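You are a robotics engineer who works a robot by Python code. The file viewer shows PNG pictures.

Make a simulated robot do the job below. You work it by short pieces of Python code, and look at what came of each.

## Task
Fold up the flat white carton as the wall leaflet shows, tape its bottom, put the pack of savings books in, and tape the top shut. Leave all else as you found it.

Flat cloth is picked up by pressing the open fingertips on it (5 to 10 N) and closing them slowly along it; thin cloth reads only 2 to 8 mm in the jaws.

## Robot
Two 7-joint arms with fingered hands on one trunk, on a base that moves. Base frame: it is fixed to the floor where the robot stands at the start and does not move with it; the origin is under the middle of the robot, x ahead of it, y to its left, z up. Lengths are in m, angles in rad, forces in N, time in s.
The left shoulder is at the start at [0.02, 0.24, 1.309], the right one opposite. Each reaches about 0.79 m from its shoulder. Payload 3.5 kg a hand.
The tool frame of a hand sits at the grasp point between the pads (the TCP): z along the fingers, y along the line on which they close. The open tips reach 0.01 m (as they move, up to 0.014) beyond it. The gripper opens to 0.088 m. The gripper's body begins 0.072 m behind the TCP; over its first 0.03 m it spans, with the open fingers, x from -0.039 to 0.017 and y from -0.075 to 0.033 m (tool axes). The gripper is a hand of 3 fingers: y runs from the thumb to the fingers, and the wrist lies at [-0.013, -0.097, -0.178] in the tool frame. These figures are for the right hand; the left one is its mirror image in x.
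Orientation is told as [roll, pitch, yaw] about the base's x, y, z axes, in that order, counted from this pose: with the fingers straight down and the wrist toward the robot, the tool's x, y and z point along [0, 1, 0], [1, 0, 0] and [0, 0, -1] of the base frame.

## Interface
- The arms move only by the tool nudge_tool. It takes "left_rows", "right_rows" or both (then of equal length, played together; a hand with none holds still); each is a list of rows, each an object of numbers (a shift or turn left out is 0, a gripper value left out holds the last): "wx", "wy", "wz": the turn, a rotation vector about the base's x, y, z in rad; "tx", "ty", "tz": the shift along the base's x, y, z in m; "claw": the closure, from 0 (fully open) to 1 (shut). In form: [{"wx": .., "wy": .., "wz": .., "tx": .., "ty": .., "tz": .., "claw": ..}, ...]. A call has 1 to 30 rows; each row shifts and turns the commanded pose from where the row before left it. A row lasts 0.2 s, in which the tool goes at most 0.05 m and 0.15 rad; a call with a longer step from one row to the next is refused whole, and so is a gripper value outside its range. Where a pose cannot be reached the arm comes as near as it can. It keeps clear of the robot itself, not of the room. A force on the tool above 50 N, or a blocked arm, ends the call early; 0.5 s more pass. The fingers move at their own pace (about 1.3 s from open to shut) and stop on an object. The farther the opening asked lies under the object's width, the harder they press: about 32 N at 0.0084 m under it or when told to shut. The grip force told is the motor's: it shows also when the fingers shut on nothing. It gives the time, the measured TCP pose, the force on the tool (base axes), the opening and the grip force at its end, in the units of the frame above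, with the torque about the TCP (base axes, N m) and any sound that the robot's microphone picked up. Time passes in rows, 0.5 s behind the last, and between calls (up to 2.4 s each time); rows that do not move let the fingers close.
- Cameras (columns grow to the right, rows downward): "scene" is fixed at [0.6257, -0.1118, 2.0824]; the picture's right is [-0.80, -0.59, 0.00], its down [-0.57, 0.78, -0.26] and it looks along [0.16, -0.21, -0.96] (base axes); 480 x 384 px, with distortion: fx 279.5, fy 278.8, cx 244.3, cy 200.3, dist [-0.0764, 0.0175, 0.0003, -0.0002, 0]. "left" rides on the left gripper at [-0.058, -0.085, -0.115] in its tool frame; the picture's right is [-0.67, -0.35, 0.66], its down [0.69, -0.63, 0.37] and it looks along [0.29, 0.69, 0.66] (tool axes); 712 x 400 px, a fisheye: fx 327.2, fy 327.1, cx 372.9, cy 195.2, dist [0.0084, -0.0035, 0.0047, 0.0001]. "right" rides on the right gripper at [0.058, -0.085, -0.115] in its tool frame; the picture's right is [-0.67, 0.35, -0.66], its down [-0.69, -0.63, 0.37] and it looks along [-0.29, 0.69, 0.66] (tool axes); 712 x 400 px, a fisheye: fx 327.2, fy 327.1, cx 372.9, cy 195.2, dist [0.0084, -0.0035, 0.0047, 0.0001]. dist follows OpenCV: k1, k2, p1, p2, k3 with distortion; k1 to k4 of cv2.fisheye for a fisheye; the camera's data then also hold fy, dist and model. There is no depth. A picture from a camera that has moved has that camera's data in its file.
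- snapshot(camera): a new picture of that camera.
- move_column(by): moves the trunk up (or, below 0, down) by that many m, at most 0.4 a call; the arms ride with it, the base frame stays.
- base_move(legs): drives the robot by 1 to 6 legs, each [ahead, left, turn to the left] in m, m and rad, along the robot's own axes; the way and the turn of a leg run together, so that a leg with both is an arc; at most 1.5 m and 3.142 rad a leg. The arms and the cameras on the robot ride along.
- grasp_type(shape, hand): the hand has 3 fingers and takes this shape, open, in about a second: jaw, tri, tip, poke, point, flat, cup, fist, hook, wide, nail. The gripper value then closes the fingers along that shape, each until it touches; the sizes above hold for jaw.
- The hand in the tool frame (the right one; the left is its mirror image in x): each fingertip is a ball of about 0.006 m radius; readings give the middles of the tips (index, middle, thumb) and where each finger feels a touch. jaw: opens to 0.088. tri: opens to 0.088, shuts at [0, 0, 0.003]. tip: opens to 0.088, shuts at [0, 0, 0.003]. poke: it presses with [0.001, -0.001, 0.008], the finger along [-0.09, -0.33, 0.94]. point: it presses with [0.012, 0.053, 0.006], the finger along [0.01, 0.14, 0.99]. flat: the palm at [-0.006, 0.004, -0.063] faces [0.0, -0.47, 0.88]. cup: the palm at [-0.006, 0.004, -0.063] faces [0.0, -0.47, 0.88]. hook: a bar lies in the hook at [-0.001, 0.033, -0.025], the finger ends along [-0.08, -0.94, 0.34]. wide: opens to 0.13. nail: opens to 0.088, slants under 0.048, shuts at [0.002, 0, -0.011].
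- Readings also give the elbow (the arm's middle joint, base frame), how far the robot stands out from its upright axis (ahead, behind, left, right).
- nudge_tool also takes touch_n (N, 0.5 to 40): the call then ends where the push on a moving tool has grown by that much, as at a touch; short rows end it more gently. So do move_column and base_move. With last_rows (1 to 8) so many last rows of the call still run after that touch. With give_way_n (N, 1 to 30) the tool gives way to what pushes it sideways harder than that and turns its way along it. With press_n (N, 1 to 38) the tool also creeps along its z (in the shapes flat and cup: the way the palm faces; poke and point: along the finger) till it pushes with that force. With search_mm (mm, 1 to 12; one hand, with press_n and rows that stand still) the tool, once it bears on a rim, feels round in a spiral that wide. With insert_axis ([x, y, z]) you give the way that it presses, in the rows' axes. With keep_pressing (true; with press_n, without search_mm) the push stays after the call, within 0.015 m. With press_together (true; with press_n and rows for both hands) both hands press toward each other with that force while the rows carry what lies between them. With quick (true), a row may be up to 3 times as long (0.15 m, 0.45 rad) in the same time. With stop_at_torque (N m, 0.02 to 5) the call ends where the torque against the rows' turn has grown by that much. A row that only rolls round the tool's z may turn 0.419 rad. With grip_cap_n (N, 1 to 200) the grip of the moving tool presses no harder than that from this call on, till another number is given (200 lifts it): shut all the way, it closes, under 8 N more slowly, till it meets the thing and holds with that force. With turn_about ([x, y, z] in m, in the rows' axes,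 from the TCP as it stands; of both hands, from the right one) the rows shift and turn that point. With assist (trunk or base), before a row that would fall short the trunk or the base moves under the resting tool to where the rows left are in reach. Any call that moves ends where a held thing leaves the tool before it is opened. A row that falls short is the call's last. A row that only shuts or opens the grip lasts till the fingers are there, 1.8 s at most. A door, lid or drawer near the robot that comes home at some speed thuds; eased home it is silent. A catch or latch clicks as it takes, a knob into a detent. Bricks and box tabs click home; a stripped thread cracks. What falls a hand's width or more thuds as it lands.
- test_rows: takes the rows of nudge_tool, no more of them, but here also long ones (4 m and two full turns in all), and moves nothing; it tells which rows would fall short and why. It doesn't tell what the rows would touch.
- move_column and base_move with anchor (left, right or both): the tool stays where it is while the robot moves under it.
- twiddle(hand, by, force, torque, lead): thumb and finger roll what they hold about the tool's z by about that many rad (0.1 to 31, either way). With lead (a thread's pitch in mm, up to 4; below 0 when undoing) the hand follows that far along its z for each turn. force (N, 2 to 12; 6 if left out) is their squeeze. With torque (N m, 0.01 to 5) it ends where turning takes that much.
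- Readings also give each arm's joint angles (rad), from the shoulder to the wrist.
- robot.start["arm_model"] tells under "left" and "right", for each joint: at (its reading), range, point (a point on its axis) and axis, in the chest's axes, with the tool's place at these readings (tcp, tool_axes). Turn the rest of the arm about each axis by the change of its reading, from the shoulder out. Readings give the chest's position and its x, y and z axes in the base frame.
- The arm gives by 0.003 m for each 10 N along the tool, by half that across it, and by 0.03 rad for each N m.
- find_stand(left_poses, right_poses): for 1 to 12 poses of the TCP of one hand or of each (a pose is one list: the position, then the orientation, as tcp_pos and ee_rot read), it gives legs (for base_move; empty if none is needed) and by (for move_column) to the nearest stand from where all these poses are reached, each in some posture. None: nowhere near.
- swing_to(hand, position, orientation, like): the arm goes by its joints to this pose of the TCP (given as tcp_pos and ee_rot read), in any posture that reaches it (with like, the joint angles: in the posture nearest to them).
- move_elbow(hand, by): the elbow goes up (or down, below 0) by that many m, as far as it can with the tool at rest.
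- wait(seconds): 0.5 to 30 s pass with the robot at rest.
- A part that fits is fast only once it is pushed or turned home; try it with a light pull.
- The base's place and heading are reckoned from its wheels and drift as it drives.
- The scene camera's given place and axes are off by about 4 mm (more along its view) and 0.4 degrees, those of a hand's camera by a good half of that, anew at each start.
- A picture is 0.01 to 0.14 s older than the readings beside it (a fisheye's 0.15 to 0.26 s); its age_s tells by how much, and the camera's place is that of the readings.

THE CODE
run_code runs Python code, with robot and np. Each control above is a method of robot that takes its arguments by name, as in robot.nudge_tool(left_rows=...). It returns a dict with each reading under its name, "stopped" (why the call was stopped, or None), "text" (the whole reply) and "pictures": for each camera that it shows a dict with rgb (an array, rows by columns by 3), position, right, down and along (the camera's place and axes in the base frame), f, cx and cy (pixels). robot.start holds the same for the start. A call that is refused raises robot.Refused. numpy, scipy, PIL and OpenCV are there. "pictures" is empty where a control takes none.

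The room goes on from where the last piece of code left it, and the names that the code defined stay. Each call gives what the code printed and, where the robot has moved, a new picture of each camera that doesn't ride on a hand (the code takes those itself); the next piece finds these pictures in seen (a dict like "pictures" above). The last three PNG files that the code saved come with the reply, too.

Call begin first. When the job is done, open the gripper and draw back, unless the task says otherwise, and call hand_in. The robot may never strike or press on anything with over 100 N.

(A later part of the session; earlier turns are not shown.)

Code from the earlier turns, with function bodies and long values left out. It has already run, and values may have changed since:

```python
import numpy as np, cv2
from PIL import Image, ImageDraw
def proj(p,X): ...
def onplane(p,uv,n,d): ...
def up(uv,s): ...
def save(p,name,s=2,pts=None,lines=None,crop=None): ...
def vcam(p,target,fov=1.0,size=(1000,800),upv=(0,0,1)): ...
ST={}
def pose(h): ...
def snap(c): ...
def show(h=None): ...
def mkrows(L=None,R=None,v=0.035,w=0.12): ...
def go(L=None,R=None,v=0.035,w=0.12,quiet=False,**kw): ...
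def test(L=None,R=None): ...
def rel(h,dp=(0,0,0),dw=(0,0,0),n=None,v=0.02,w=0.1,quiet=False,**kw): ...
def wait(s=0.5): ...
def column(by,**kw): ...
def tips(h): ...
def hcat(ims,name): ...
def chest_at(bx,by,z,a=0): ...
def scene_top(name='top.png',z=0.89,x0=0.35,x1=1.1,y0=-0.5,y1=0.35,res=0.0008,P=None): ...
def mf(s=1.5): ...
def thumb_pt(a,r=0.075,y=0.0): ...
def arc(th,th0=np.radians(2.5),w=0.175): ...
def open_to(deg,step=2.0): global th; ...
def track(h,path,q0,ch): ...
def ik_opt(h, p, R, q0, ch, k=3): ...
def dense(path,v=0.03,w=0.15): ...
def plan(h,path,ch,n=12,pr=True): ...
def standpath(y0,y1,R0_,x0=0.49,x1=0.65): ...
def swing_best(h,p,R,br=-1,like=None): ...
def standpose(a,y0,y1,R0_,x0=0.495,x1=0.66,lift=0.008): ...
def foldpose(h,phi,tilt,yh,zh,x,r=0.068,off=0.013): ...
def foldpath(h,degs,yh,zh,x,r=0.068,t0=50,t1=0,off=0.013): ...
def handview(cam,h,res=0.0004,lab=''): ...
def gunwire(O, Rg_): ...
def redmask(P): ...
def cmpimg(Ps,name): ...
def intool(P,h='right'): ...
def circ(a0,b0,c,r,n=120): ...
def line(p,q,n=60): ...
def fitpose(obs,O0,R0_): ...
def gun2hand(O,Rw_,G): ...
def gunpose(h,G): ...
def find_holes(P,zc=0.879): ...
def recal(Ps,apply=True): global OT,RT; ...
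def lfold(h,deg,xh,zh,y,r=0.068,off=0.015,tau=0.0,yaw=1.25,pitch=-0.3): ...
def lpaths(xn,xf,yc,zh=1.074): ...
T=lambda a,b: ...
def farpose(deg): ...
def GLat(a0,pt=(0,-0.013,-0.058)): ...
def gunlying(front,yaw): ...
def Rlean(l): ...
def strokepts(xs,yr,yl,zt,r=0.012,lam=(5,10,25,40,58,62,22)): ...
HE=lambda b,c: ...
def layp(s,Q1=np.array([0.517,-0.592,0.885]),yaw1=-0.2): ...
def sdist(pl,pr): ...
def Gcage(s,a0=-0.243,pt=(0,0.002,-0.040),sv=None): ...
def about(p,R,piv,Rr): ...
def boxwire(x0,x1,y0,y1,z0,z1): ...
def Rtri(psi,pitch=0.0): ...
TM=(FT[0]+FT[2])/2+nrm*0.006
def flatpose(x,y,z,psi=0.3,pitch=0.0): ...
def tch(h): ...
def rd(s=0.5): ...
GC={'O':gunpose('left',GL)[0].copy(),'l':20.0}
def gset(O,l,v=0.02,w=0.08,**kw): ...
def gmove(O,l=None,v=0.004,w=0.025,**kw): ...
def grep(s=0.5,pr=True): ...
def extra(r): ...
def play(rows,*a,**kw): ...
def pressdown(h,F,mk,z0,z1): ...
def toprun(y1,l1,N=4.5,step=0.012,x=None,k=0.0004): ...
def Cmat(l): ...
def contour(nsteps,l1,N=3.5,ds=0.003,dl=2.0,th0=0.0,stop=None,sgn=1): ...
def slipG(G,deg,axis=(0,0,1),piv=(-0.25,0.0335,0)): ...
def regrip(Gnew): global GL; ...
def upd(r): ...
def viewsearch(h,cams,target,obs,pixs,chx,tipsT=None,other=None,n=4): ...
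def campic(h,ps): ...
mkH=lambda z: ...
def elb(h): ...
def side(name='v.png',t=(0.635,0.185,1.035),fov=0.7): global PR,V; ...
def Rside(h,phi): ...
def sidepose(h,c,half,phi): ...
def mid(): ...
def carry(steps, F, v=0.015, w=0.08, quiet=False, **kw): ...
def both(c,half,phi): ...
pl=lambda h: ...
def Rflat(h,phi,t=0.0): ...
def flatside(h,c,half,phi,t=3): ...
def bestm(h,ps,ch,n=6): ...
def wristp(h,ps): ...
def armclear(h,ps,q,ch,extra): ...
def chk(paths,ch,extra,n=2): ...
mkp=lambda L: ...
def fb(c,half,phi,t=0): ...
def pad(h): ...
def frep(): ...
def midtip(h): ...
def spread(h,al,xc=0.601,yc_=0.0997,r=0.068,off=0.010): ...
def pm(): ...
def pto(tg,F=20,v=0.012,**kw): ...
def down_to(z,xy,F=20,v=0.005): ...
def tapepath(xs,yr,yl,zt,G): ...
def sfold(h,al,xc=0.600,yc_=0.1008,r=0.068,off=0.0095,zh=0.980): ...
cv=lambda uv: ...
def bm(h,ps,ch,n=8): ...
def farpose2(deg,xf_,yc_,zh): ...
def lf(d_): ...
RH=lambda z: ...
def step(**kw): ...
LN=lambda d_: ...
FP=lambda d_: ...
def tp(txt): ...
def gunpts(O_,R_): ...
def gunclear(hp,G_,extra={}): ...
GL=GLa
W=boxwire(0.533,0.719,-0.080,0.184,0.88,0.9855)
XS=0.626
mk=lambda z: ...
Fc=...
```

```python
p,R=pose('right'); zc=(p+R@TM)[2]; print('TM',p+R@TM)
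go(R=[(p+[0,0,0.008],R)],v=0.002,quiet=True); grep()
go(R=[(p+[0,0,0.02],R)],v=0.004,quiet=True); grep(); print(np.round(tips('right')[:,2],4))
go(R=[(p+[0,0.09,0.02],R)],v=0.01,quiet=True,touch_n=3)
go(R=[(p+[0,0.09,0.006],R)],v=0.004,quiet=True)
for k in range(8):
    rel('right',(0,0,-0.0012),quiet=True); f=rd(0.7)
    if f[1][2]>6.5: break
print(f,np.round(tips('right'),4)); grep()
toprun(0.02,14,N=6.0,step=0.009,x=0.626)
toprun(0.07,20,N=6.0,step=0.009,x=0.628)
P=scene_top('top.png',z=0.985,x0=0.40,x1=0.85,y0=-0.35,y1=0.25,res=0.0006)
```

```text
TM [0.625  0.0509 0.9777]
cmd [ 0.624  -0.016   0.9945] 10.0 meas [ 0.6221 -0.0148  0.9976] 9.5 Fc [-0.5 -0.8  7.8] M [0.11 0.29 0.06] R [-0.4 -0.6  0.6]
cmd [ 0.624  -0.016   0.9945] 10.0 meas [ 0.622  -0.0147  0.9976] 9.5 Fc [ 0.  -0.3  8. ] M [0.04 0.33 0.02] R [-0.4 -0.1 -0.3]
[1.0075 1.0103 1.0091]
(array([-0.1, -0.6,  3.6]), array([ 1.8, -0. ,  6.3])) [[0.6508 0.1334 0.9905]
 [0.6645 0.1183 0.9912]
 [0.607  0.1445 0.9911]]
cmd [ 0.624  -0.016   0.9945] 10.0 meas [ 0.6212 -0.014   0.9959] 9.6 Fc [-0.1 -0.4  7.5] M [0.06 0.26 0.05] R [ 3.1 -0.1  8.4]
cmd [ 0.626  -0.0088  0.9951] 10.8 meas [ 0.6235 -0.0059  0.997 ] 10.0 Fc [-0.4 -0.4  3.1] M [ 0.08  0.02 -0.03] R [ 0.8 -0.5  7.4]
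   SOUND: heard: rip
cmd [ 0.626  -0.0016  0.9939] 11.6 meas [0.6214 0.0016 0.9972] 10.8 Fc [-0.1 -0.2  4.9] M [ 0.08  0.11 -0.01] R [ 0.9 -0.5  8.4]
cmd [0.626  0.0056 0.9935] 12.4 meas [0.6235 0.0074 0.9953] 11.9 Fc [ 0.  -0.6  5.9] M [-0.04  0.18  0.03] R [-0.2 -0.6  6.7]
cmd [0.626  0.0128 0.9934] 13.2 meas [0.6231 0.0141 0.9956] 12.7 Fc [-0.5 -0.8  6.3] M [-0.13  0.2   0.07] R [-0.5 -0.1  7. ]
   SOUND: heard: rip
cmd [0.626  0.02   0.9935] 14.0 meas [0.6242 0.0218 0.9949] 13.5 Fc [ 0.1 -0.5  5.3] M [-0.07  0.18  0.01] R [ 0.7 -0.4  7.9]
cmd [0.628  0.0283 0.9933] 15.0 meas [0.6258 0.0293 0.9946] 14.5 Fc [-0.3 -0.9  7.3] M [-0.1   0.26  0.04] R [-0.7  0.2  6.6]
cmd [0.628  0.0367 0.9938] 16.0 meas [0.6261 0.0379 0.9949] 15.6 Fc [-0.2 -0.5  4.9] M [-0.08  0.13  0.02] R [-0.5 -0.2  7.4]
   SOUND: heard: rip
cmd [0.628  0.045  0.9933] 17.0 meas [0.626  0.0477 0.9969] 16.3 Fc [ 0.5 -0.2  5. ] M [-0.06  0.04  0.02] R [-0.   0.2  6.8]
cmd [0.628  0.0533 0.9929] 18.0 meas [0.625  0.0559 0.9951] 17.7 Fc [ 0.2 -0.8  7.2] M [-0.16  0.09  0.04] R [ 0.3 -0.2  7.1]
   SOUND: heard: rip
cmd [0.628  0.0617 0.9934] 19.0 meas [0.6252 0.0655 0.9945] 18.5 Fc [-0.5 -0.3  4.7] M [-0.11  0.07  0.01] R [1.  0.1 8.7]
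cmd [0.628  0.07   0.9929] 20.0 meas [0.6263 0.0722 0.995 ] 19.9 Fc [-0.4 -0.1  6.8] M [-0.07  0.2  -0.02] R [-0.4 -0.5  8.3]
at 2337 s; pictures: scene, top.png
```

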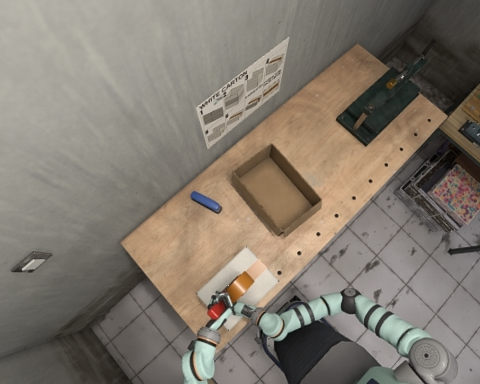

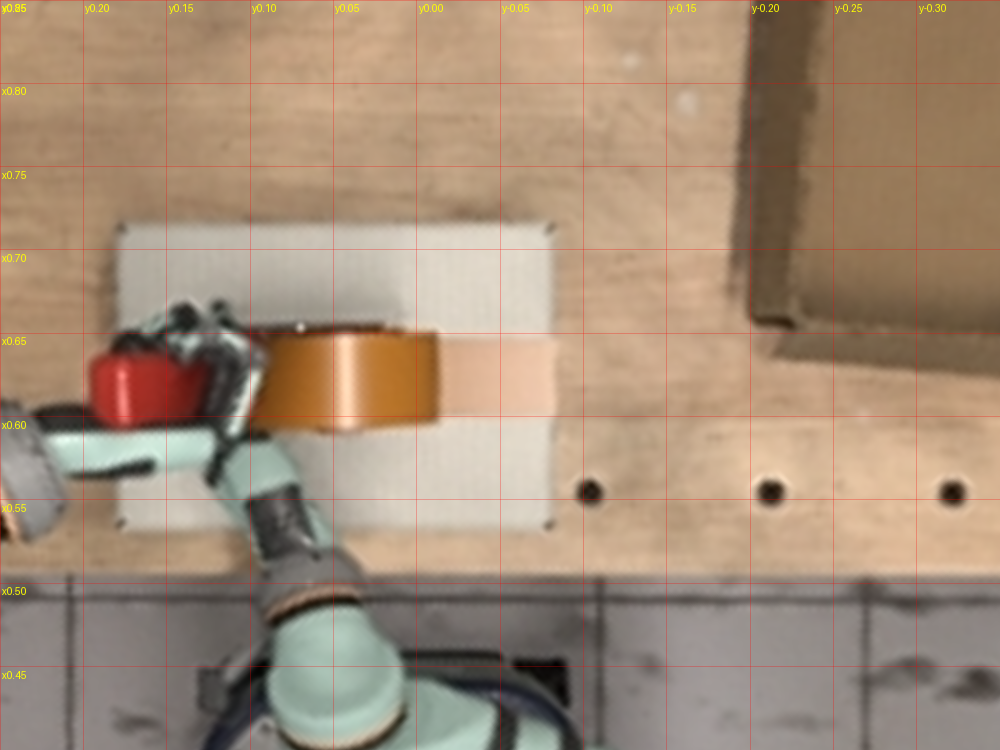

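```python
p,R=pose('right')
way=[(p+[0,0,0.025],R),(p+[-0.105,0.0,0.035],R)]
test(R=way)
go(R=[(p+[0,0,0.008],R)],v=0.002,quiet=True); grep()
go(R=way,v=0.008,quiet=True,touch_n=4); grep(); print(np.round(tips('right'),3))
print([sdist(gun2hand([0.629,y_,0.993],Rlean(l_),GL),pose('right'))[0] for y_,l_ in ((0.07,20),(0.12,28),(0.175,36))])
toprun(0.12,27,N=6.0,step=0.009,x=0.629)
toprun(0.170,33,N=6.0,step=0.009,x=0.630)
wait(0.5); PR=snap('right'); save(PR,'r.png',1.5,lines=W+gunwire(*gunpose('left',GL))); print(elb('left'))
```

```text
TEST 2 every row is in reach
right fingertips at the last pose, as now bent (base frame): [[0.593, -0.036, 1.02], [0.603, -0.054, 1.02], [0.554, -0.016, 1.022]]
cmd [0.628  0.07   0.9929] 20.0 meas [0.6261 0.0722 0.9943] 19.9 Fc [0.1 0.2 7.6] M [-0.07  0.27 -0.02] R [ 0.4 -0.2  0.2]
cmd [0.628  0.07   0.9929] 20.0 meas [0.6261 0.0721 0.9943] 19.9 Fc [ 0.4 -0.3  7.8] M [-0.06  0.31 -0.03] R [-0.3 -0.3  0.3]
[[0.546 0.133 1.024]
 [0.561 0.117 1.026]
 [0.502 0.144 1.026]]
[np.float64(0.198), np.float64(0.207), np.float64(0.242)]
cmd [0.629  0.0783 0.9937] 21.2 meas [0.6285 0.0794 0.9934] 20.8 Fc [0.4 0.8 7. ] M [0.07 0.16 0.  ] R [-0.3 -0.2  0.1]
   SOUND: heard: rip
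cmd [0.629  0.0867 0.9941] 22.3 meas [0.6286 0.086  0.9944] 22.1 Fc [ 0.1 -0.2  4.2] M [-0.03  0.04 -0.01] R [-0.2  0.2  0.1]
cmd [0.629  0.095  0.9934] 23.5 meas [0.6282 0.0947 0.9934] 23.2 Fc [0.8 0.2 5.2] M [-0.07  0.04  0.03] R [-0.1  0.2 -0.1]
cmd [0.629  0.1033 0.9931] 24.7 meas [0.6292 0.1023 0.9933] 24.2 Fc [-0.4 -0.2  3.8] M [-0.08  0.08  0.03] R [-0.2  0.2 -0.1]
   SOUND: heard: rip
cmd [0.629  0.1117 0.9922] 25.8 meas [0.6279 0.1108 0.9929] 25.6 Fc [0.2 0.  6.4] M [-0.17  0.13  0.01] R [-0.4  0.5  0.1]
cmd [0.629  0.12   0.9923] 27.0 meas [0.6284 0.1201 0.9929] 26.9 Fc [ 0.  -0.6  3.4] M [-0.12  0.02 -0.02] R [-0.1  0.3  0.2]
cmd [0.63   0.1283 0.9913] 28.0 meas [0.629  0.1272 0.9916] 27.9 Fc [-0.2 -0.2  4.6] M [-0.14  0.14 -0.02] R [-0.1 -0.1 -0. ]
   SOUND: heard: rip
cmd [0.63   0.1367 0.9908] 29.0 meas [0.6288 0.137  0.991 ] 29.1 Fc [ 0.2 -0.6  5.9] M [-0.29  0.15  0.02] R [-0.3 -0.2 -0.2]
cmd [0.63   0.145  0.9907] 30.0 meas [0.6282 0.1435 0.9907] 30.2 Fc [ 0.  -0.3  5.8] M [-0.31  0.15  0.03] R [-0.4 -0.1  0.2]
   SOUND: heard: rip
cmd [0.63   0.1533 0.9907] 31.0 meas [0.6284 0.1515 0.9909] 31.0 Fc [-0.3 -0.3  3.8] M [-0.21  0.13  0.  ] R [ 0.2 -0.2  0. ]
cmd [0.63   0.1617 0.9898] 32.0 meas [0.6292 0.1598 0.9901] 32.1 Fc [0.1 0.  5.9] M [-0.28  0.12 -0.02] R [0.1 0.1 0.1]
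cmd [0.63   0.17   0.9897] 33.0 meas [0.6283 0.1667 0.9894] 33.3 Fc [ 0.  -0.2  7.7] M [-0.41  0.21  0.  ] R [-0.3  0.2 -0.6]
[0.295 0.491 1.198]
at 2365 s; pictures: scene, r.png
```

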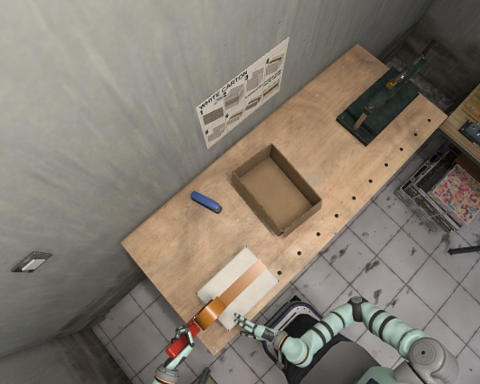

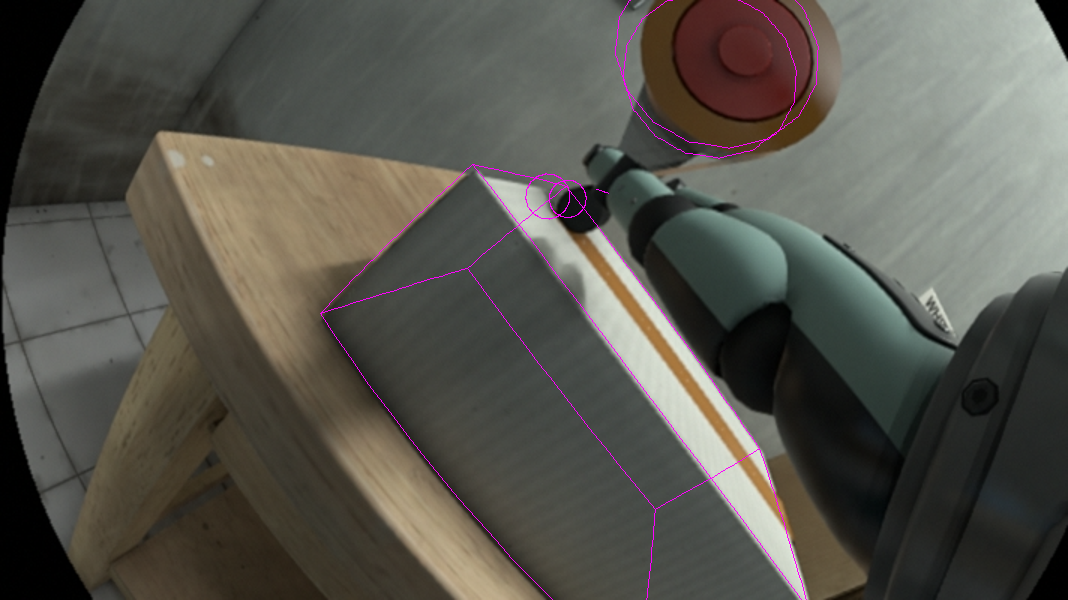

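```python
def roller_from(P_,uv,x=None):
    O_,R_=gunpose('left',GL); x=O_[0] if x is None else x
    return onplane(P_,np.array(uv,float),np.array([1.,0,0]),x-0.027)+[0.027,0,0]
V=vcam(PR,[0.60,0.16,1.02],0.9,size=(900,900)); save(V,'v.png',1,lines=gunwire(*gunpose('left',slipG(GL,-4.3)))+W)
print(roller_from(PR,up((576,210),1.5)), [ (d_,np.round(gunpose('left',slipG(GL,d_))[0],4)) for d_ in (-5,-4,4,5)])
```

```text
[0.6282 0.1512 0.9969] [(-5, array([0.6282, 0.1865, 0.9807])), (-4, array([0.6282, 0.1824, 0.9823])), (4, array([0.6283, 0.1507, 0.9976])), (5, array([0.6283, 0.1469, 0.9998]))]
at 2365 s; pictures: v.png
```

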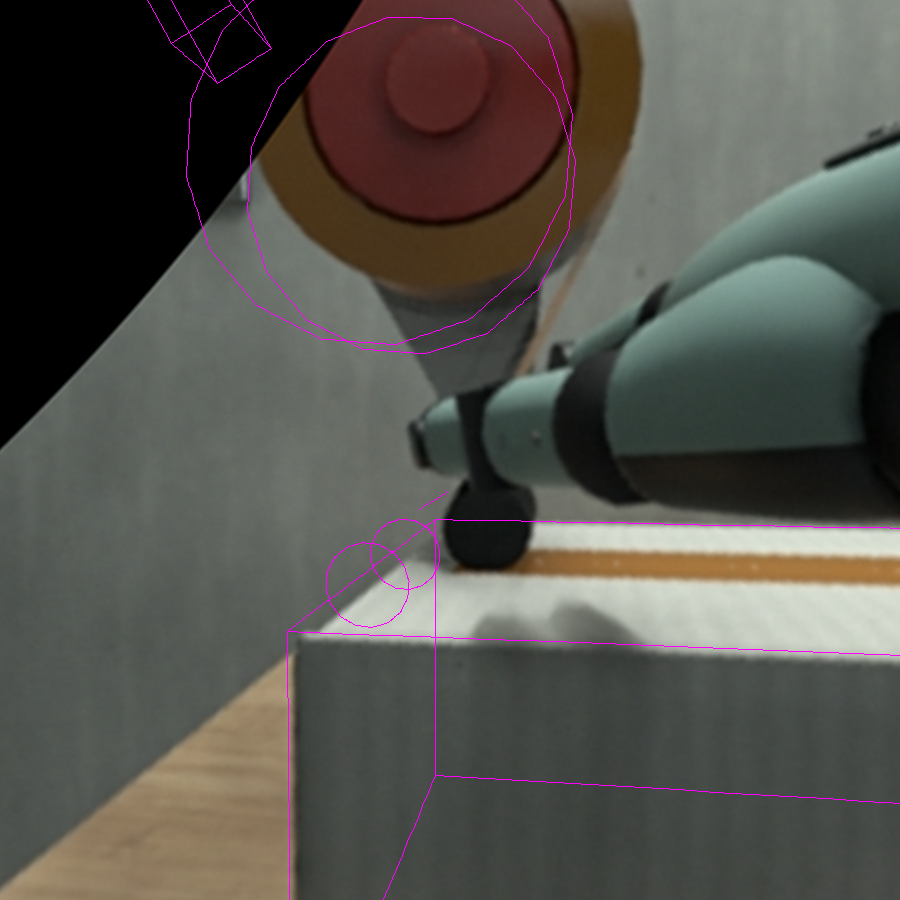

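```python
regrip(slipG(GL,3.9))
toprun(0.178,37,N=6.0,step=0.006,x=0.630)
for psi in (-0.27,-0.1,0.0,0.1):
    ps=flatpose(XS-0.03,0.118,0.982,psi,0.13)
    print(psi,bm('right',ps,None),bm('right',ps,chest_at(0.075,0.023,1.14)),np.round(ps[0]+ps[1]@np.array([0.058,-0.085,-0.115]),3), np.round(ps[0]+np.array(ST['right_fingertips'])@ps[1].T,3).tolist())
```

```text
GC {'O': array([0.63  , 0.1547, 0.9976]), 'l': 36.89999999999995}
   SOUND: heard: rip
cmd [0.63   0.1606 0.9981] 36.9 meas [0.6291 0.1583 0.9984] 36.9 Fc [-0.2 -0.3  5.3] M [-0.29  0.1   0.03] R [-0.1  0.2 -0. ]
cmd [0.63   0.1664 0.9978] 36.9 meas [0.6288 0.1636 0.9979] 37.0 Fc [-0.2 -0.4  5.9] M [-0.39  0.18  0.02] R [0.1 0.1 0.3]
cmd [0.63   0.1722 0.9977] 37.0 meas [0.6283 0.1698 0.9979] 37.0 Fc [0.3 0.  6.2] M [-0.36  0.12  0.03] R [ 0.3  0.  -0.3]
cmd [0.63   0.178  0.9978] 37.0 meas [0.6291 0.1743 0.9986] 37.2 Fc [ 0.  -0.2  6.6] M [-0.3   0.1   0.05] R [-0.1 -0.3  0.2]
-0.27 {1: 0.43, -1: 0.26} {1: 0.41, -1: 0.19} [0.444 0.196 1.013] [[0.614, 0.099, 0.99], [0.617, 0.078, 0.991], [0.583, 0.133, 0.994]]
-0.1 {-1: 0.5, 1: 0.35} {-1: 0.27, 1: 0.35} [0.433 0.169 1.013] [[0.617, 0.102, 0.99], [0.624, 0.082, 0.991], [0.581, 0.13, 0.994]]
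0.0 {-1: 0.56, 1: 0.27} {-1: 0.36, 1: 0.35} [0.428 0.152 1.013] [[0.618, 0.104, 0.99], [0.627, 0.085, 0.991], [0.58, 0.129, 0.994]]
0.1 {-1: 0.64, 1: 0.23} {-1: 0.45, 1: 0.3} [0.426 0.135 1.013] [[0.619, 0.107, 0.99], [0.63, 0.088, 0.991], [0.579, 0.127, 0.994]]
at 2371 s; pictures: scene
```

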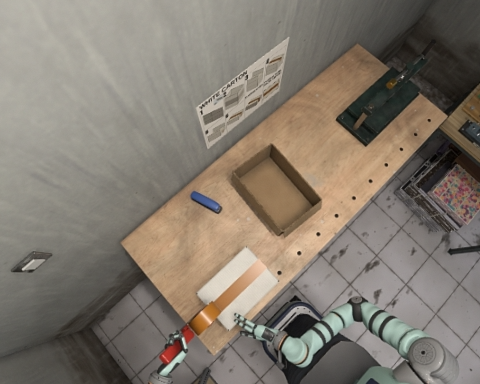

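```python
mk2=lambda z:flatpose(XS-0.03,0.115,z,-0.2,0.13)
gmove(GC['O']+[0,0,0.006],v=0.002); grep()
way=[flatpose(XS-0.07,0.115,1.005,-0.05,0.13),mk2(1.0)]
test(R=way+[mk2(0.98)])
go(R=way,v=0.01,w=0.06,touch_n=3,quiet=True); print(np.round(tips('right'),3),ST['right_joint angles'])
column(-0.125,anchor='both'); print(ST['stopped']); show(); print(elb('left'),elb('right')); grep()
YL=0.1825
def gpath(K_): return [gun2hand(O_,Rlean(l_),GL) for O_,l_ in K_]
K_=[((0.63,0.183,0.998),50),((0.63,YL+0.012,0.99),70),((0.63,YL+0.014,0.975),90),((0.63,YL+0.007,0.925),90),((0.63,YL+0.014,0.945),60),((0.63,YL+0.014,0.945),30)]
test(L=gpath(K_)); chk({'left':[pose('left')]+gpath(K_),'right':[pose('right'),mk2(0.98)]},None,{},2)
```

```text
cmd [0.63   0.178  1.0038] 37.0 meas [0.633  0.1783 1.0019] 36.3 Fc [ 0.1  0.3 -0.1] M [ 0.23 -0.19 -0.01] R [-0.3 -0.1  0. ]
TEST 4 every row is in reach
right fingertips at the last pose, as now bent (base frame): [[0.646, -0.089, 0.987], [0.646, -0.11, 0.988], [0.623, -0.05, 0.991]]
[[0.612 0.097 1.008]
 [0.617 0.076 1.009]
 [0.579 0.128 1.012]] [0.641, -0.108, -0.923, 1.503, 0.061, -1.96, 1.82]
   >> right hand out of reach, approached as far as the arm can: row 1
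chest [0.0789 0.0276 1.1893] [-0.263, 0.192]
None
left p [0.6722 0.2639 1.2202] rpy [ 1.455  0.104 -2.05 ] F [ 0.8 -0.2 -3.8] M [ 0.24 -0.17  0.  ] w 0.0001 g 0.0 fist q [ 0.99  1.23 -0.46  1.55 -1.    0.99  0.39]
right p [0.5441 0.0971 0.9601] rpy [-0.054 -0.392 -0.169] F [ 0.4 -0.1  0.5] M [0.02 0.02 0.  ] w 0.0809 g 0.1 flat q [ 0.7  -0.19 -0.8   1.7   0.1  -2.18  1.7 ]
[0.301 0.511 1.168] [ 0.289 -0.111  0.951]
cmd [0.63   0.178  1.0038] 37.0 meas [0.6333 0.1785 1.0024] 36.3 Fc [-0.4  0.2 -0.2] M [ 0.22 -0.18  0.01] R [-0.1 -0.5  0.5]
TEST 8 left hand would fall short: row 4, 5, 6, 7, 8 (row 4: the arm is stretched; short by 0.019 m and 0.0 rad; another posture of the arm reaches the last pose; with assist the robot looks for a place from which the rows are in reach)
left fingertips at the last pose, as now bent (base frame): [[0.728, 0.084, 1.175], [0.723, 0.076, 1.185], [0.73, 0.059, 1.148]]
left no path
right 0.36 [ 2.23  0.03 -2.12  1.71 -2.48  1.54 -1.09] [ 2.19 -0.01 -2.14  1.66 -2.5   1.54 -1.08] (0.163, 'table') (0.094, 'table', 'thumbbase') [ 0.38 -0.05  1.3 ]
right 0.36 [ 1.36  0.19 -1.35  1.72  2.39  2.5  -2.38] [ 1.31  0.17 -1.36  1.68  2.38  2.45 -2.35] (0.163, 'table') (0.094, 'table', 'thumbbase') [ 0.41 -0.16  1.08]
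at 2378 s; pictures: scene
```

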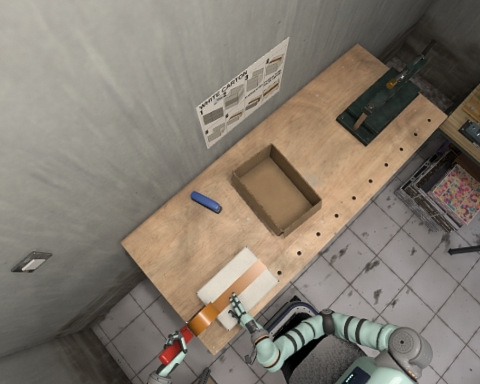

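```python
mk2=lambda z:flatpose(XS-0.025,0.115,z,0.12,0.13)
test(R=[mk2(1.002)])
go(R=[mk2(1.002)],v=0.01,w=0.06,touch_n=3,quiet=True); print(elb('right'),ST['right_joint angles'])
upd(robot.move_elbow(hand='right',by=0.05)); print(elb('right'),ST['right_joint angles'])
column(-0.06,anchor='both'); print(ST['stopped']); show(); print(elb('left'),elb('right')); grep()
test(L=gpath(K_)); chk({'left':[pose('left')]+gpath(K_),'right':[pose('right'),mk2(0.98)]},None,{},2)
```

```text
TEST 1 every row is in reach
right fingertips at the last pose, as now bent (base frame): [[0.659, -0.086, 1.01], [0.666, -0.106, 1.01], [0.625, -0.056, 1.014]]
[ 0.336 -0.194  0.969] [0.815, 0.117, -0.869, 1.88, 0.407, -1.991, 1.585]
[ 0.377 -0.218  1.01 ] [0.995, 0.251, -1.035, 1.888, 0.614, -2.054, 1.862]
chest [0.0998 0.0279 1.1246] [-0.203, 0.252]
None
left p [0.6722 0.2641 1.2192] rpy [ 1.455  0.106 -2.05 ] F [ 0.2  0.1 -4.1] M [ 0.23 -0.15  0.01] w 0.0001 g 0.0 fist q [ 1.15  1.34 -0.44  1.58 -1.01  1.03  0.53]
right p [0.5608 0.0817 0.9619] rpy [-0.057 -0.387  0.141] F [0.3 0.1 0.5] M [ 0.01  0.   -0.01] w 0.0809 g 0.1 flat q [ 1.05  0.16 -0.85  2.    0.76 -2.35  1.84]
[0.319 0.517 1.135] [ 0.393 -0.188  0.941]
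cmd [0.63   0.178  1.0038] 37.0 meas [0.6303 0.1791 1.0017] 36.3 Fc [-0.1 -0.2  0. ] M [ 0.24 -0.18 -0.02] R [-0.2 -0.5 -0.4]
TEST 8 every row is in reach
left fingertips at the last pose, as now bent (base frame): [[0.731, 0.083, 1.175], [0.726, 0.075, 1.186], [0.733, 0.058, 1.149]]
left 0.87 [ 1.85  1.57 -1.49  1.61 -0.23  0.85  0.05] [ 1.04  1.23 -0.32  1.63 -1.27  1.12  0.56] (0.016, 'shelf') (0.132, 'shelf', 'wrist') [0.33 0.51 1.1 ]
left 0.87 [ 1.08  1.22 -0.25  1.57 -1.23  1.15  0.6 ] [ 1.03  1.22 -0.31  1.63 -1.29  1.13  0.56] (0.029, 'shelf') (0.132, 'shelf', 'wrist') [0.33 0.51 1.09]
right 0.49 [ 1.51  0.44 -1.25  2.02  1.15 -2.22  2.35] [ 1.34  0.39 -1.18  2.    0.99 -2.23  2.22] (0.103, 'table') (0.094, 'table', 'thumbbase') [ 0.44 -0.22  1.03]
right 0.43 [ 0.92  0.03 -0.74  2.    0.54 -2.28  1.58] [ 0.98  0.15 -0.87  1.99  0.63 -2.24  1.75] (0.07, 'table') (0.094, 'table', 'thumbbase') [ 0.38 -0.19  0.92]
at 2383 s; pictures: scene
```

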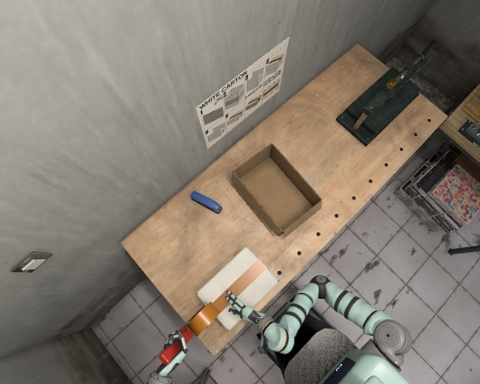

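```python
import cv2
def orthox(P_,x,y0,y1,z0,z1,res=0.0005):
    ys=np.arange(y1,y0,-res); zs=np.arange(z1,z0,-res); Y,Z=np.meshgrid(ys,zs)
    U=proj(P_,np.c_[np.full(Y.size,x),Y.ravel(),Z.ravel()]).reshape(*Y.shape,2).astype(np.float32)
    return cv2.remap(P_['rgb'],U[...,0],U[...,1],cv2.INTER_LINEAR),ys,zs
def hubfind(P_,name=None):
    O_,R_=gunpose('left',GL); H_=O_+R_@[-0.1057,0.0605,0.025]
    im,ys,zs=orthox(P_,H_[0],0.10,0.42,0.88,1.20); f=im.astype(float)
    m=((f[...,0]>1.7*f[...,1])&(f[...,0]>1.6*f[...,2])&(f[...,1]<1.35*f[...,2]+6)&(f[...,0]>25)).astype(np.float32)
    r=int(0.0365/0.0005); yy,xx=np.mgrid[-r-16:r+17,-r-16:r+17]; d=np.hypot(yy,xx); k=(d<r).astype(np.float32)-((d>r+2)&(d<r+16))*1.5
    sc=cv2.filter2D(m,-1,k.astype(np.float32),borderType=cv2.BORDER_CONSTANT); i,j=np.unravel_index(sc.argmax(),sc.shape)
    hub=np.array([H_[0],ys[j],zs[i]]); q=sc.max()/(np.pi*r*r)
    piv=O_+R_@[-0.25,0.0335,0]; a0=np.arctan2(*(H_-piv)[[2,1]]); a1=np.arctan2(*(hub-piv)[[2,1]]); sl=-np.degrees((a1-a0+np.pi)%(2*np.pi)-np.pi)
    dr=np.linalg.norm((hub-piv)[1:])-np.linalg.norm((H_-piv)[1:])
    Ot,Rt=gunpose('left',slipG(GL,sl))
    if name:
        I=Image.fromarray(im); d_=ImageDraw.Draw(I); px=lambda y,z:((ys[0]-y)/0.0005,(zs[0]-z)/0.0005)
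        for c_,rr in ((hub,0.0365),(Ot,0.012),(Ot+Rt@[-0.0116,0.0234,0],0.001)):
            u,v=px(c_[1],c_[2]); d_.ellipse([u-rr/0.0005,v-rr/0.0005,u+rr/0.0005,v+rr/0.0005],outline=(0,255,255))
        d_.line([px(0.1,0.9855),px(YL,0.9855),px(YL,0.88)],fill=(255,0,255)); I.save(name)
    return sl,dr,q,Ot
pressdown('right',8,mk2,0.987,0.97)
wait(0.5); PR=snap('right'); print(hubfind(PR,'o.png')); save(PR,'r.png',1.5,lines=W+gunwire(*gunpose('left',GL)))
```

```text
press 7 [-0.5  0.4  9.3] [0.9875 0.988  0.9901] [[0.01, 0.0799, -0.0182], [-0.0083, 0.0878, -0.0137], [0.0335, 0.0451, -0.0337]]
(np.float64(-125.65224500276048), np.float64(-0.02379493985077223), np.float32(0.0), array([0.6275, 0.5495, 1.2546]))
at 2394 s; pictures: scene, o.png, r.png
```

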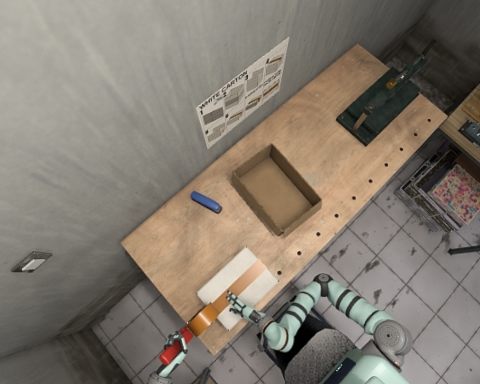

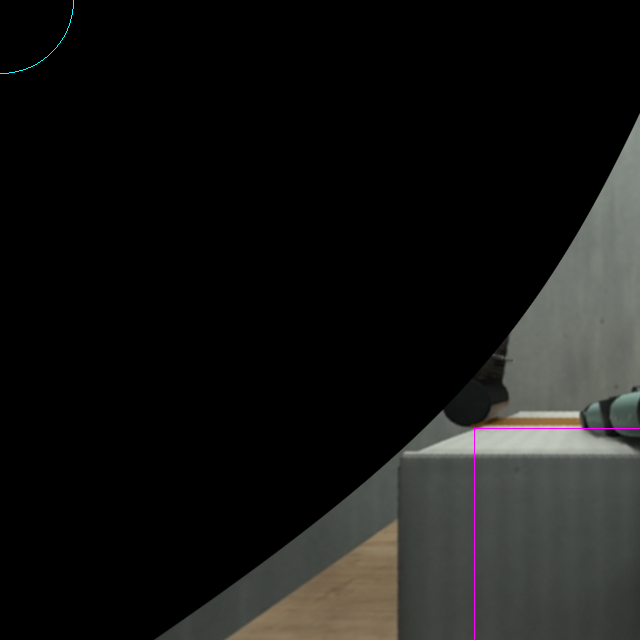

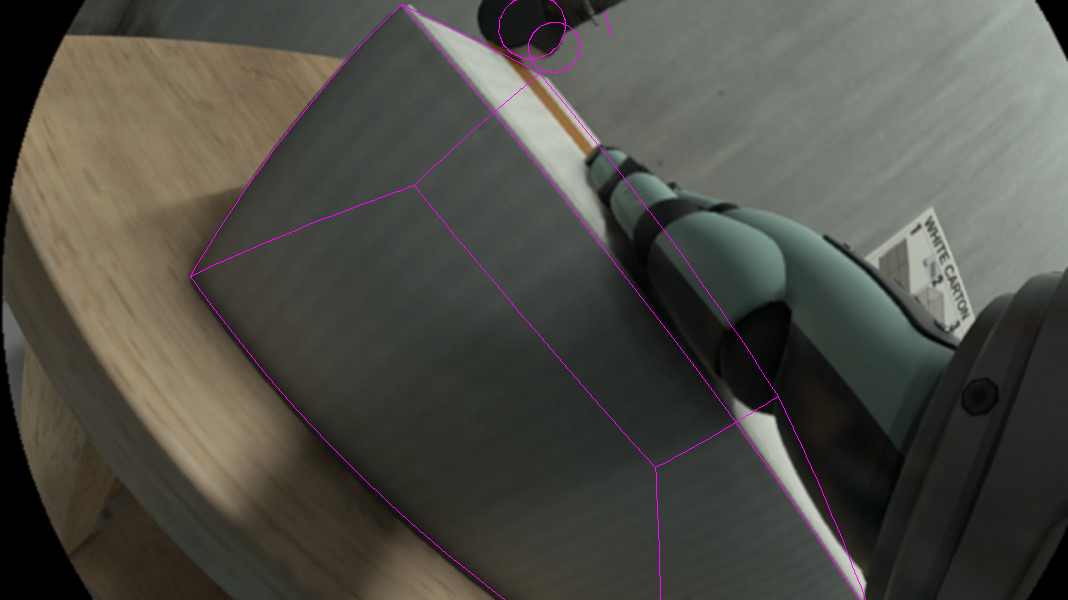

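```python
print(elb('right'),ST['right_joint angles'])
for psi,y_,pt in [(-0.27,0.125,0.13),(-0.15,0.135,0.13),(-0.05,0.14,0.13),(-0.15,0.135,0.05),(-0.3,0.125,0.05)]:
    ps=flatpose(XS-0.03,y_,0.975,psi,pt); up_=flatpose(XS-0.03,y_,0.995,psi,pt)
    cam=ps[0]+ps[1]@np.array([0.058,-0.085,-0.115])
    Pv_=dict(PR); Pv_.update(position=cam,right=ps[1]@pose('right')[1].T@PR['right'],down=ps[1]@pose('right')[1].T@PR['down'],along=ps[1]@pose('right')[1].T@PR['along'])
    print(psi,y_,pt,np.round(cam,3),np.round(proj(Pv_,np.array([[0.603,0.195,0.995],[0.603,0.195,0.93],[0.603,0.30,0.99],[0.603,0.21,1.06]]))).tolist())
    r=robot.test_rows(right_rows=mkrows(R=[(pose('right')[0]+[0,0,0.02],pose('right')[1]),up_,ps],v=0.05,w=0.15)['right']); print('   ',r['text'].split('\n')[0])
```

```text
[ 0.389 -0.201  0.939] [1.031, 0.204, -0.935, 1.995, 0.658, -2.236, 1.848]
-0.27 0.125 0.13 [0.444 0.203 1.006] [[333.0, 4.0], [239.0, 93.0], [176.0, -128.0], [423.0, -102.0]]
    every row is in reach
-0.15 0.135 0.13 [0.435 0.194 1.006] [[348.0, 19.0], [258.0, 102.0], [207.0, -107.0], [433.0, -80.0]]
    every row is in reach
-0.05 0.14 0.13 [0.43  0.183 1.006] [[356.0, 27.0], [268.0, 106.0], [226.0, -93.0], [438.0, -68.0]]
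    every row is in reach
-0.15 0.135 0.05 [0.434 0.194 0.992] [[349.0, 19.0], [256.0, 103.0], [210.0, -108.0], [432.0, -76.0]]
    every row is in reach
-0.3 0.125 0.05 [0.444 0.208 0.992] [[335.0, 3.0], [237.0, 94.0], [178.0, -135.0], [425.0, -99.0]]
    every row is in reach
at 2394 s; pictures: scene
```

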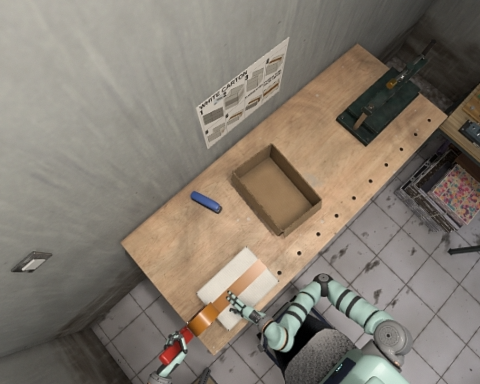

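```python
mk2=lambda z:flatpose(XS-0.03,0.133,z,-0.17,0.13)
p,R=pose('right')
go(R=[(p+[0,0,0.02],R)],v=0.004,quiet=True); go(R=[mk2(0.997)],v=0.008,w=0.05,touch_n=3,quiet=True); print(elb('right'),ST['right_joint angles'])
pressdown('right',8,mk2,0.984,0.968)
def rollfind(P_,name=None,scale=2):
    O_,R_=gunpose('left',GL); x=O_[0]-0.027
    im,ys,zs=orthox(P_,x,0.13,0.26,0.88,1.04); g=im.astype(np.float32).max(2)
    m=(g<42).astype(np.float32)*(im.sum(2)>0)
    r=int(0.0122/0.0005); yy,xx=np.mgrid[-r-8:r+9,-r-8:r+9]; d=np.hypot(yy,xx); k=(d<r).astype(np.float32)-((d>r+1)&(d<r+8))*1.2
    sc=cv2.filter2D(m.astype(np.float32),-1,k.astype(np.float32),borderType=cv2.BORDER_CONSTANT); i,j=np.unravel_index(sc.argmax(),sc.shape)
    c=np.array([O_[0],ys[j],zs[i]]); q=float(sc.max()/(np.pi*r*r))
    piv=O_+R_@[-0.25,0.0335,0]; a0=np.arctan2(*(O_-piv)[[2,1]]); a1=np.arctan2(*(c-piv)[[2,1]]); sl=-np.degrees((a1-a0+np.pi)%(2*np.pi)-np.pi)
    I=Image.fromarray(np.clip(im.astype(float)*1.6,0,255).astype(np.uint8)).resize((im.shape[1]*scale,im.shape[0]*scale),Image.BICUBIC); d_=ImageDraw.Draw(I); px=lambda y,z:((ys[0]-y)/0.0005*scale,(zs[0]-z)/0.0005*scale)
    for c_,rr,col in ((c,0.012,(0,255,255)),(O_,0.012,(255,0,255))):
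        u,v=px(c_[1],c_[2]); w_=rr/0.0005*scale; d_.ellipse([u-w_,v-w_,u+w_,v+w_],outline=col)
    d_.line([px(0.13,0.9855),px(YL,0.9855),px(YL,0.88)],fill=(255,255,0))
    for z in (0.935,): d_.line([px(YL,z),px(YL-0.005,z)],fill=(255,255,0))
    if name: I.save(name)
    return c,sl,q,I
wait(0.5); PR=snap('right'); print(rollfind(PR,'o.png')[:3]); grep(); save(PR,'r.png',1.5,lines=W+gunwire(*gunpose('left',GL)))
```

```text
[ 0.363 -0.108  0.933] [1.035, -0.124, -0.845, 1.773, 0.681, -2.688, 2.131]
press 6 [0.5 0.9 9.1] [0.9886 0.9874 0.9892] [[0.0104, 0.0798, -0.0178], [-0.0083, 0.0885, -0.014], [0.0358, 0.0473, -0.0332]]
(array([0.6313, 0.1885, 0.998 ]), np.float64(-2.13620269085593), 0.8700470328330994)
cmd [0.63   0.178  1.0038] 37.0 meas [0.6313 0.1794 1.0008] 36.3 Fc [-0.2  0.5 -0.2] M [ 0.2  -0.19 -0.02] R [ 0.5  0.5 10.2]
at 2406 s; pictures: scene, o.png, r.png
```

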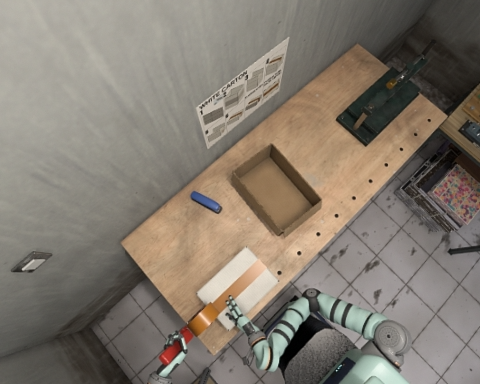

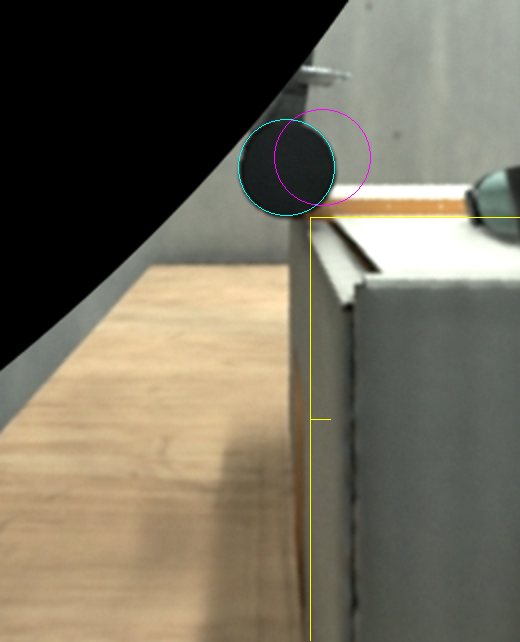

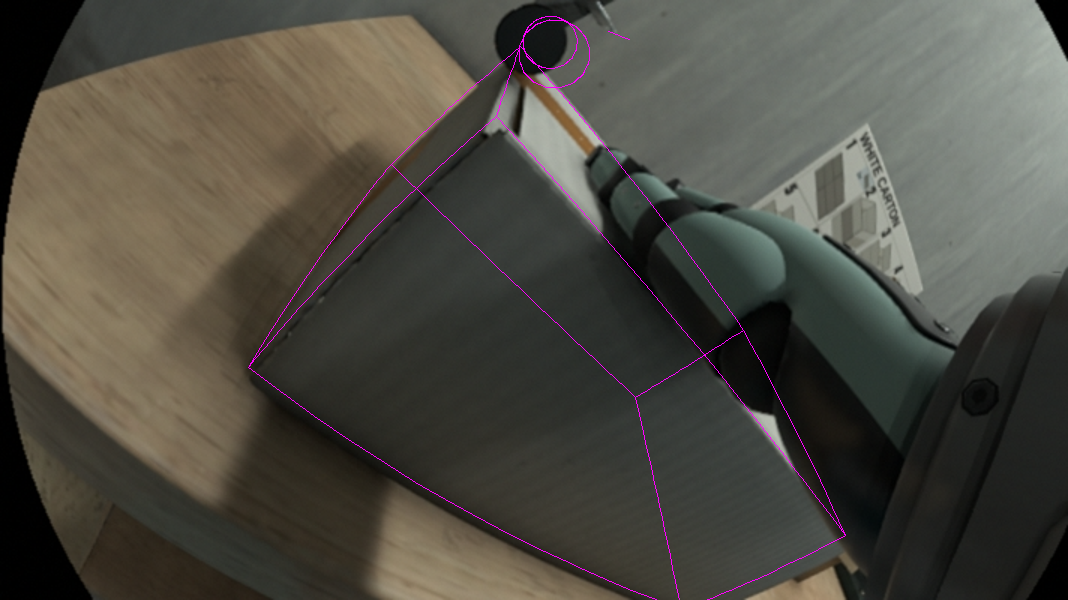

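```python
def look(name=None):
    global PR
    wait(0.5); PR=snap('right'); return rollfind(PR,name)
gmove(GC['O']+[0,-0.007,0.001],v=0.002)
CC=np.array([0.178,0.9795]); ims=[]
for k in range(26):
    Fc,O=grep(0.5,pr=False); PR=snap('right'); c,sl,q,I=rollfind(PR)
    th_=float(np.clip(np.arctan2(c[1]-CC[0],c[2]-CC[1]),0,np.pi/2)); n=np.array([0,np.sin(th_),np.cos(th_)]); t=np.array([0,np.cos(th_),-np.sin(th_)]); Fn=Fc@n
    print(k,'true',np.round(c[1:],4),'q',round(q,2),'slip',round(sl,1),'th',round(np.degrees(th_)),'lam',round(GC['l']),'Fc',np.round(Fc,1),'Fn',round(Fn,1))
    if k%4==0: ims.append(I.resize((390,480)))
    if q<0.55 or np.linalg.norm(Fc)>11: print('abort'); break
    if th_>np.radians(80) and GC['l']>=88 and Fn>4.5: break
    good=Fn>3.8
    dn=np.clip(0.0006*(Fn-5.5),-0.002,0.0015); l=min(92,GC['l']+(6 if Fn>2 else 0),44+0.75*np.degrees(th_)); l=max(l,GC['l'])
    gmove(GC['O']+(0.003 if good else 0)*t+dn*n,l,v=0.002,w=0.03)
ims.append(I.resize((390,480))); hcat(ims[-4:],'c.png'); print(elb('left'))
```

```text
0 true [0.1815 0.9985] q 0.85 slip -2.6 th 10 lam 37 Fc [0.1 0.  0.2] Fn 0.2
1 true [0.182  0.9985] q 0.85 slip -2.2 th 12 lam 37 Fc [0.3 1.4 4.4] Fn 4.6
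2 true [0.183 0.997] q 0.85 slip -2.0 th 16 lam 43 Fc [0.1 3.  7. ] Fn 7.6
3 true [0.188 0.991] q 0.84 slip -3.3 th 41 lam 49 Fc [-0.1  1.9  2.4] Fn 3.1
4 true [0.1875 0.993 ] q 0.88 slip -2.5 th 35 lam 55 Fc [0.8 5.2 7. ] Fn 8.7
5 true [0.188 0.993] q 0.89 slip -2.3 th 37 lam 61 Fc [-0.2  4.9  6.2] Fn 7.9
6 true [0.188  0.9935] q 0.91 slip -1.8 th 36 lam 67 Fc [-0.1  4.8  5.9] Fn 7.6
7 true [0.189 0.992] q 0.87 slip -1.9 th 41 lam 71 Fc [-0.2  2.6  3.9] Fn 4.6
8 true [0.188 0.992] q 0.88 slip -1.3 th 39 lam 75 Fc [0.  2.9 4.2] Fn 5.1
9 true [0.189  0.9915] q 0.87 slip -1.0 th 43 lam 75 Fc [-0.2  2.   4.7] Fn 4.8
10 true [0.191  0.9905] q 0.87 slip -0.9 th 50 lam 76 Fc [-0.4  3.9  4.9] Fn 6.1
   SOUND: heard: rip
11 true [0.196  0.9735] q 0.66 slip -3.1 th 90 lam 81 Fc [-0.1  0.3 -0.5] Fn 0.3
12 true [0.1955 0.973 ] q 0.72 slip -3.8 th 90 lam 81 Fc [0.  1.4 0.1] Fn 1.4
13 true [0.196  0.9675] q 0.71 slip -4.9 th 90 lam 81 Fc [0.8 2.2 0.5] Fn 2.2
   SOUND: heard: rip
14 true [0.196  0.9595] q 0.65 slip -6.3 th 90 lam 87 Fc [0.9 5.1 0.8] Fn 5.1
15 true [0.1955 0.9495] q 0.72 slip -7.3 th 90 lam 92 Fc [0.2 7.2 0.6] Fn 7.2
[0.279 0.468 0.942]
at 2431 s; pictures: scene, c.png
```

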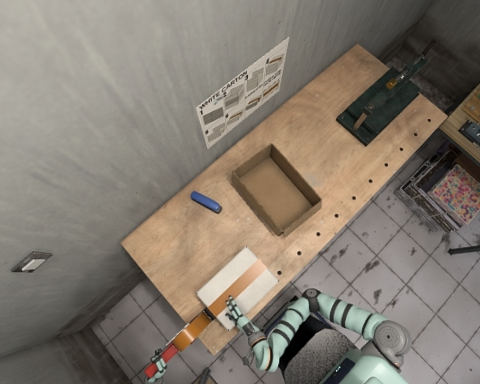

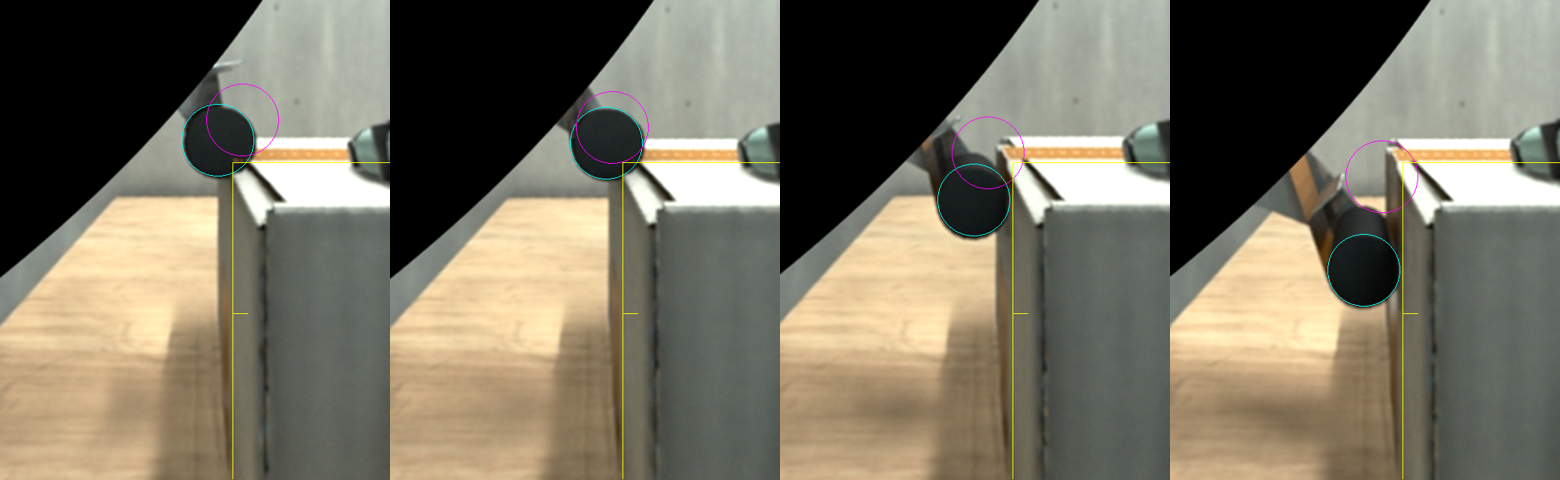

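```python
c,sl,q,I=look(); print(c,sl,q); regrip(slipG(GL,sl))
test(L=gpath([((0.63,GC['O'][1],0.924),92)]))
ims=[]
for k in range(14):
    Fc,O=grep(0.5,pr=False); PR=snap('right'); c,sl,q,I=rollfind(PR)
    print(k,'true',np.round(c[1:],4),'q',round(q,2),'slip',round(sl,1),'lam',round(GC['l']),'Fc',np.round(Fc,1),'R',rd(0.5)[1] if k%4==0 else '')
    if q<0.5 or np.linalg.norm(Fc)>12: print('abort'); break
    if c[2]<0.9265 and Fc[1]>4.5: break
    dn=np.clip(0.0005*(Fc[1]-6.0),-0.0015,0.0015)
    gmove(GC['O']+[0,dn,-0.003 if Fc[1]>4 and c[2]>0.9265 else 0],min(92,GC['l']+2),v=0.002,w=0.02)
I.save('o.png'); print(elb('left')); save(PR,'r.png',1.5)
```

```text
[0.6253 0.1955 0.9495] -7.313241376293632 0.7259233593940735
GC {'O': array([0.63  , 0.1927, 0.9556]), 'l': 84.68675862370633}
TEST 1 every row is in reach
left fingertips at the last pose, as now bent (base frame): [[0.773, 0.228, 0.956], [0.772, 0.234, 0.968], [0.775, 0.193, 0.969]]
0 true [0.1955 0.9495] q 0.72 slip 0.0 lam 85 Fc [0.1 6.8 0.7] R [-0.1 -0.5  9.8]
1 true [0.1955 0.946 ] q 0.73 slip -0.7 lam 87 Fc [-0.2  5.5 -0.1] R 
   SOUND: heard: rip
2 true [0.196  0.9425] q 0.74 slip -0.3 lam 89 Fc [0.2 5.9 0.5] R 
3 true [0.1955 0.9385] q 0.73 slip -1.0 lam 91 Fc [0.4 8.2 0.5] R 
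4 true [0.1955 0.936 ] q 0.73 slip -1.0 lam 92 Fc [-0.1  4.8  0. ] R [ 0.1 -0.1  9.8]
5 true [0.196  0.9345] q 0.73 slip -0.4 lam 92 Fc [0.2 6.7 0.2] R 
   SOUND: heard: snap, rip
6 true [0.1955 0.9325] q 0.74 slip 0.1 lam 92 Fc [0.2 6.1 0.3] R 
7 true [0.1955 0.9295] q 0.73 slip -0.7 lam 92 Fc [0.3 5.9 0. ] R 
8 true [0.1955 0.9265] q 0.74 slip -0.4 lam 92 Fc [-0.1  8.   0.8] R [ 0.6 -0.4  9.2]
9 true [0.1955 0.926 ] q 0.74 slip -0.2 lam 92 Fc [-0.2  6.3  0.6] R 
[0.298 0.443 0.927]
at 2446 s; pictures: scene, o.png, r.png
```

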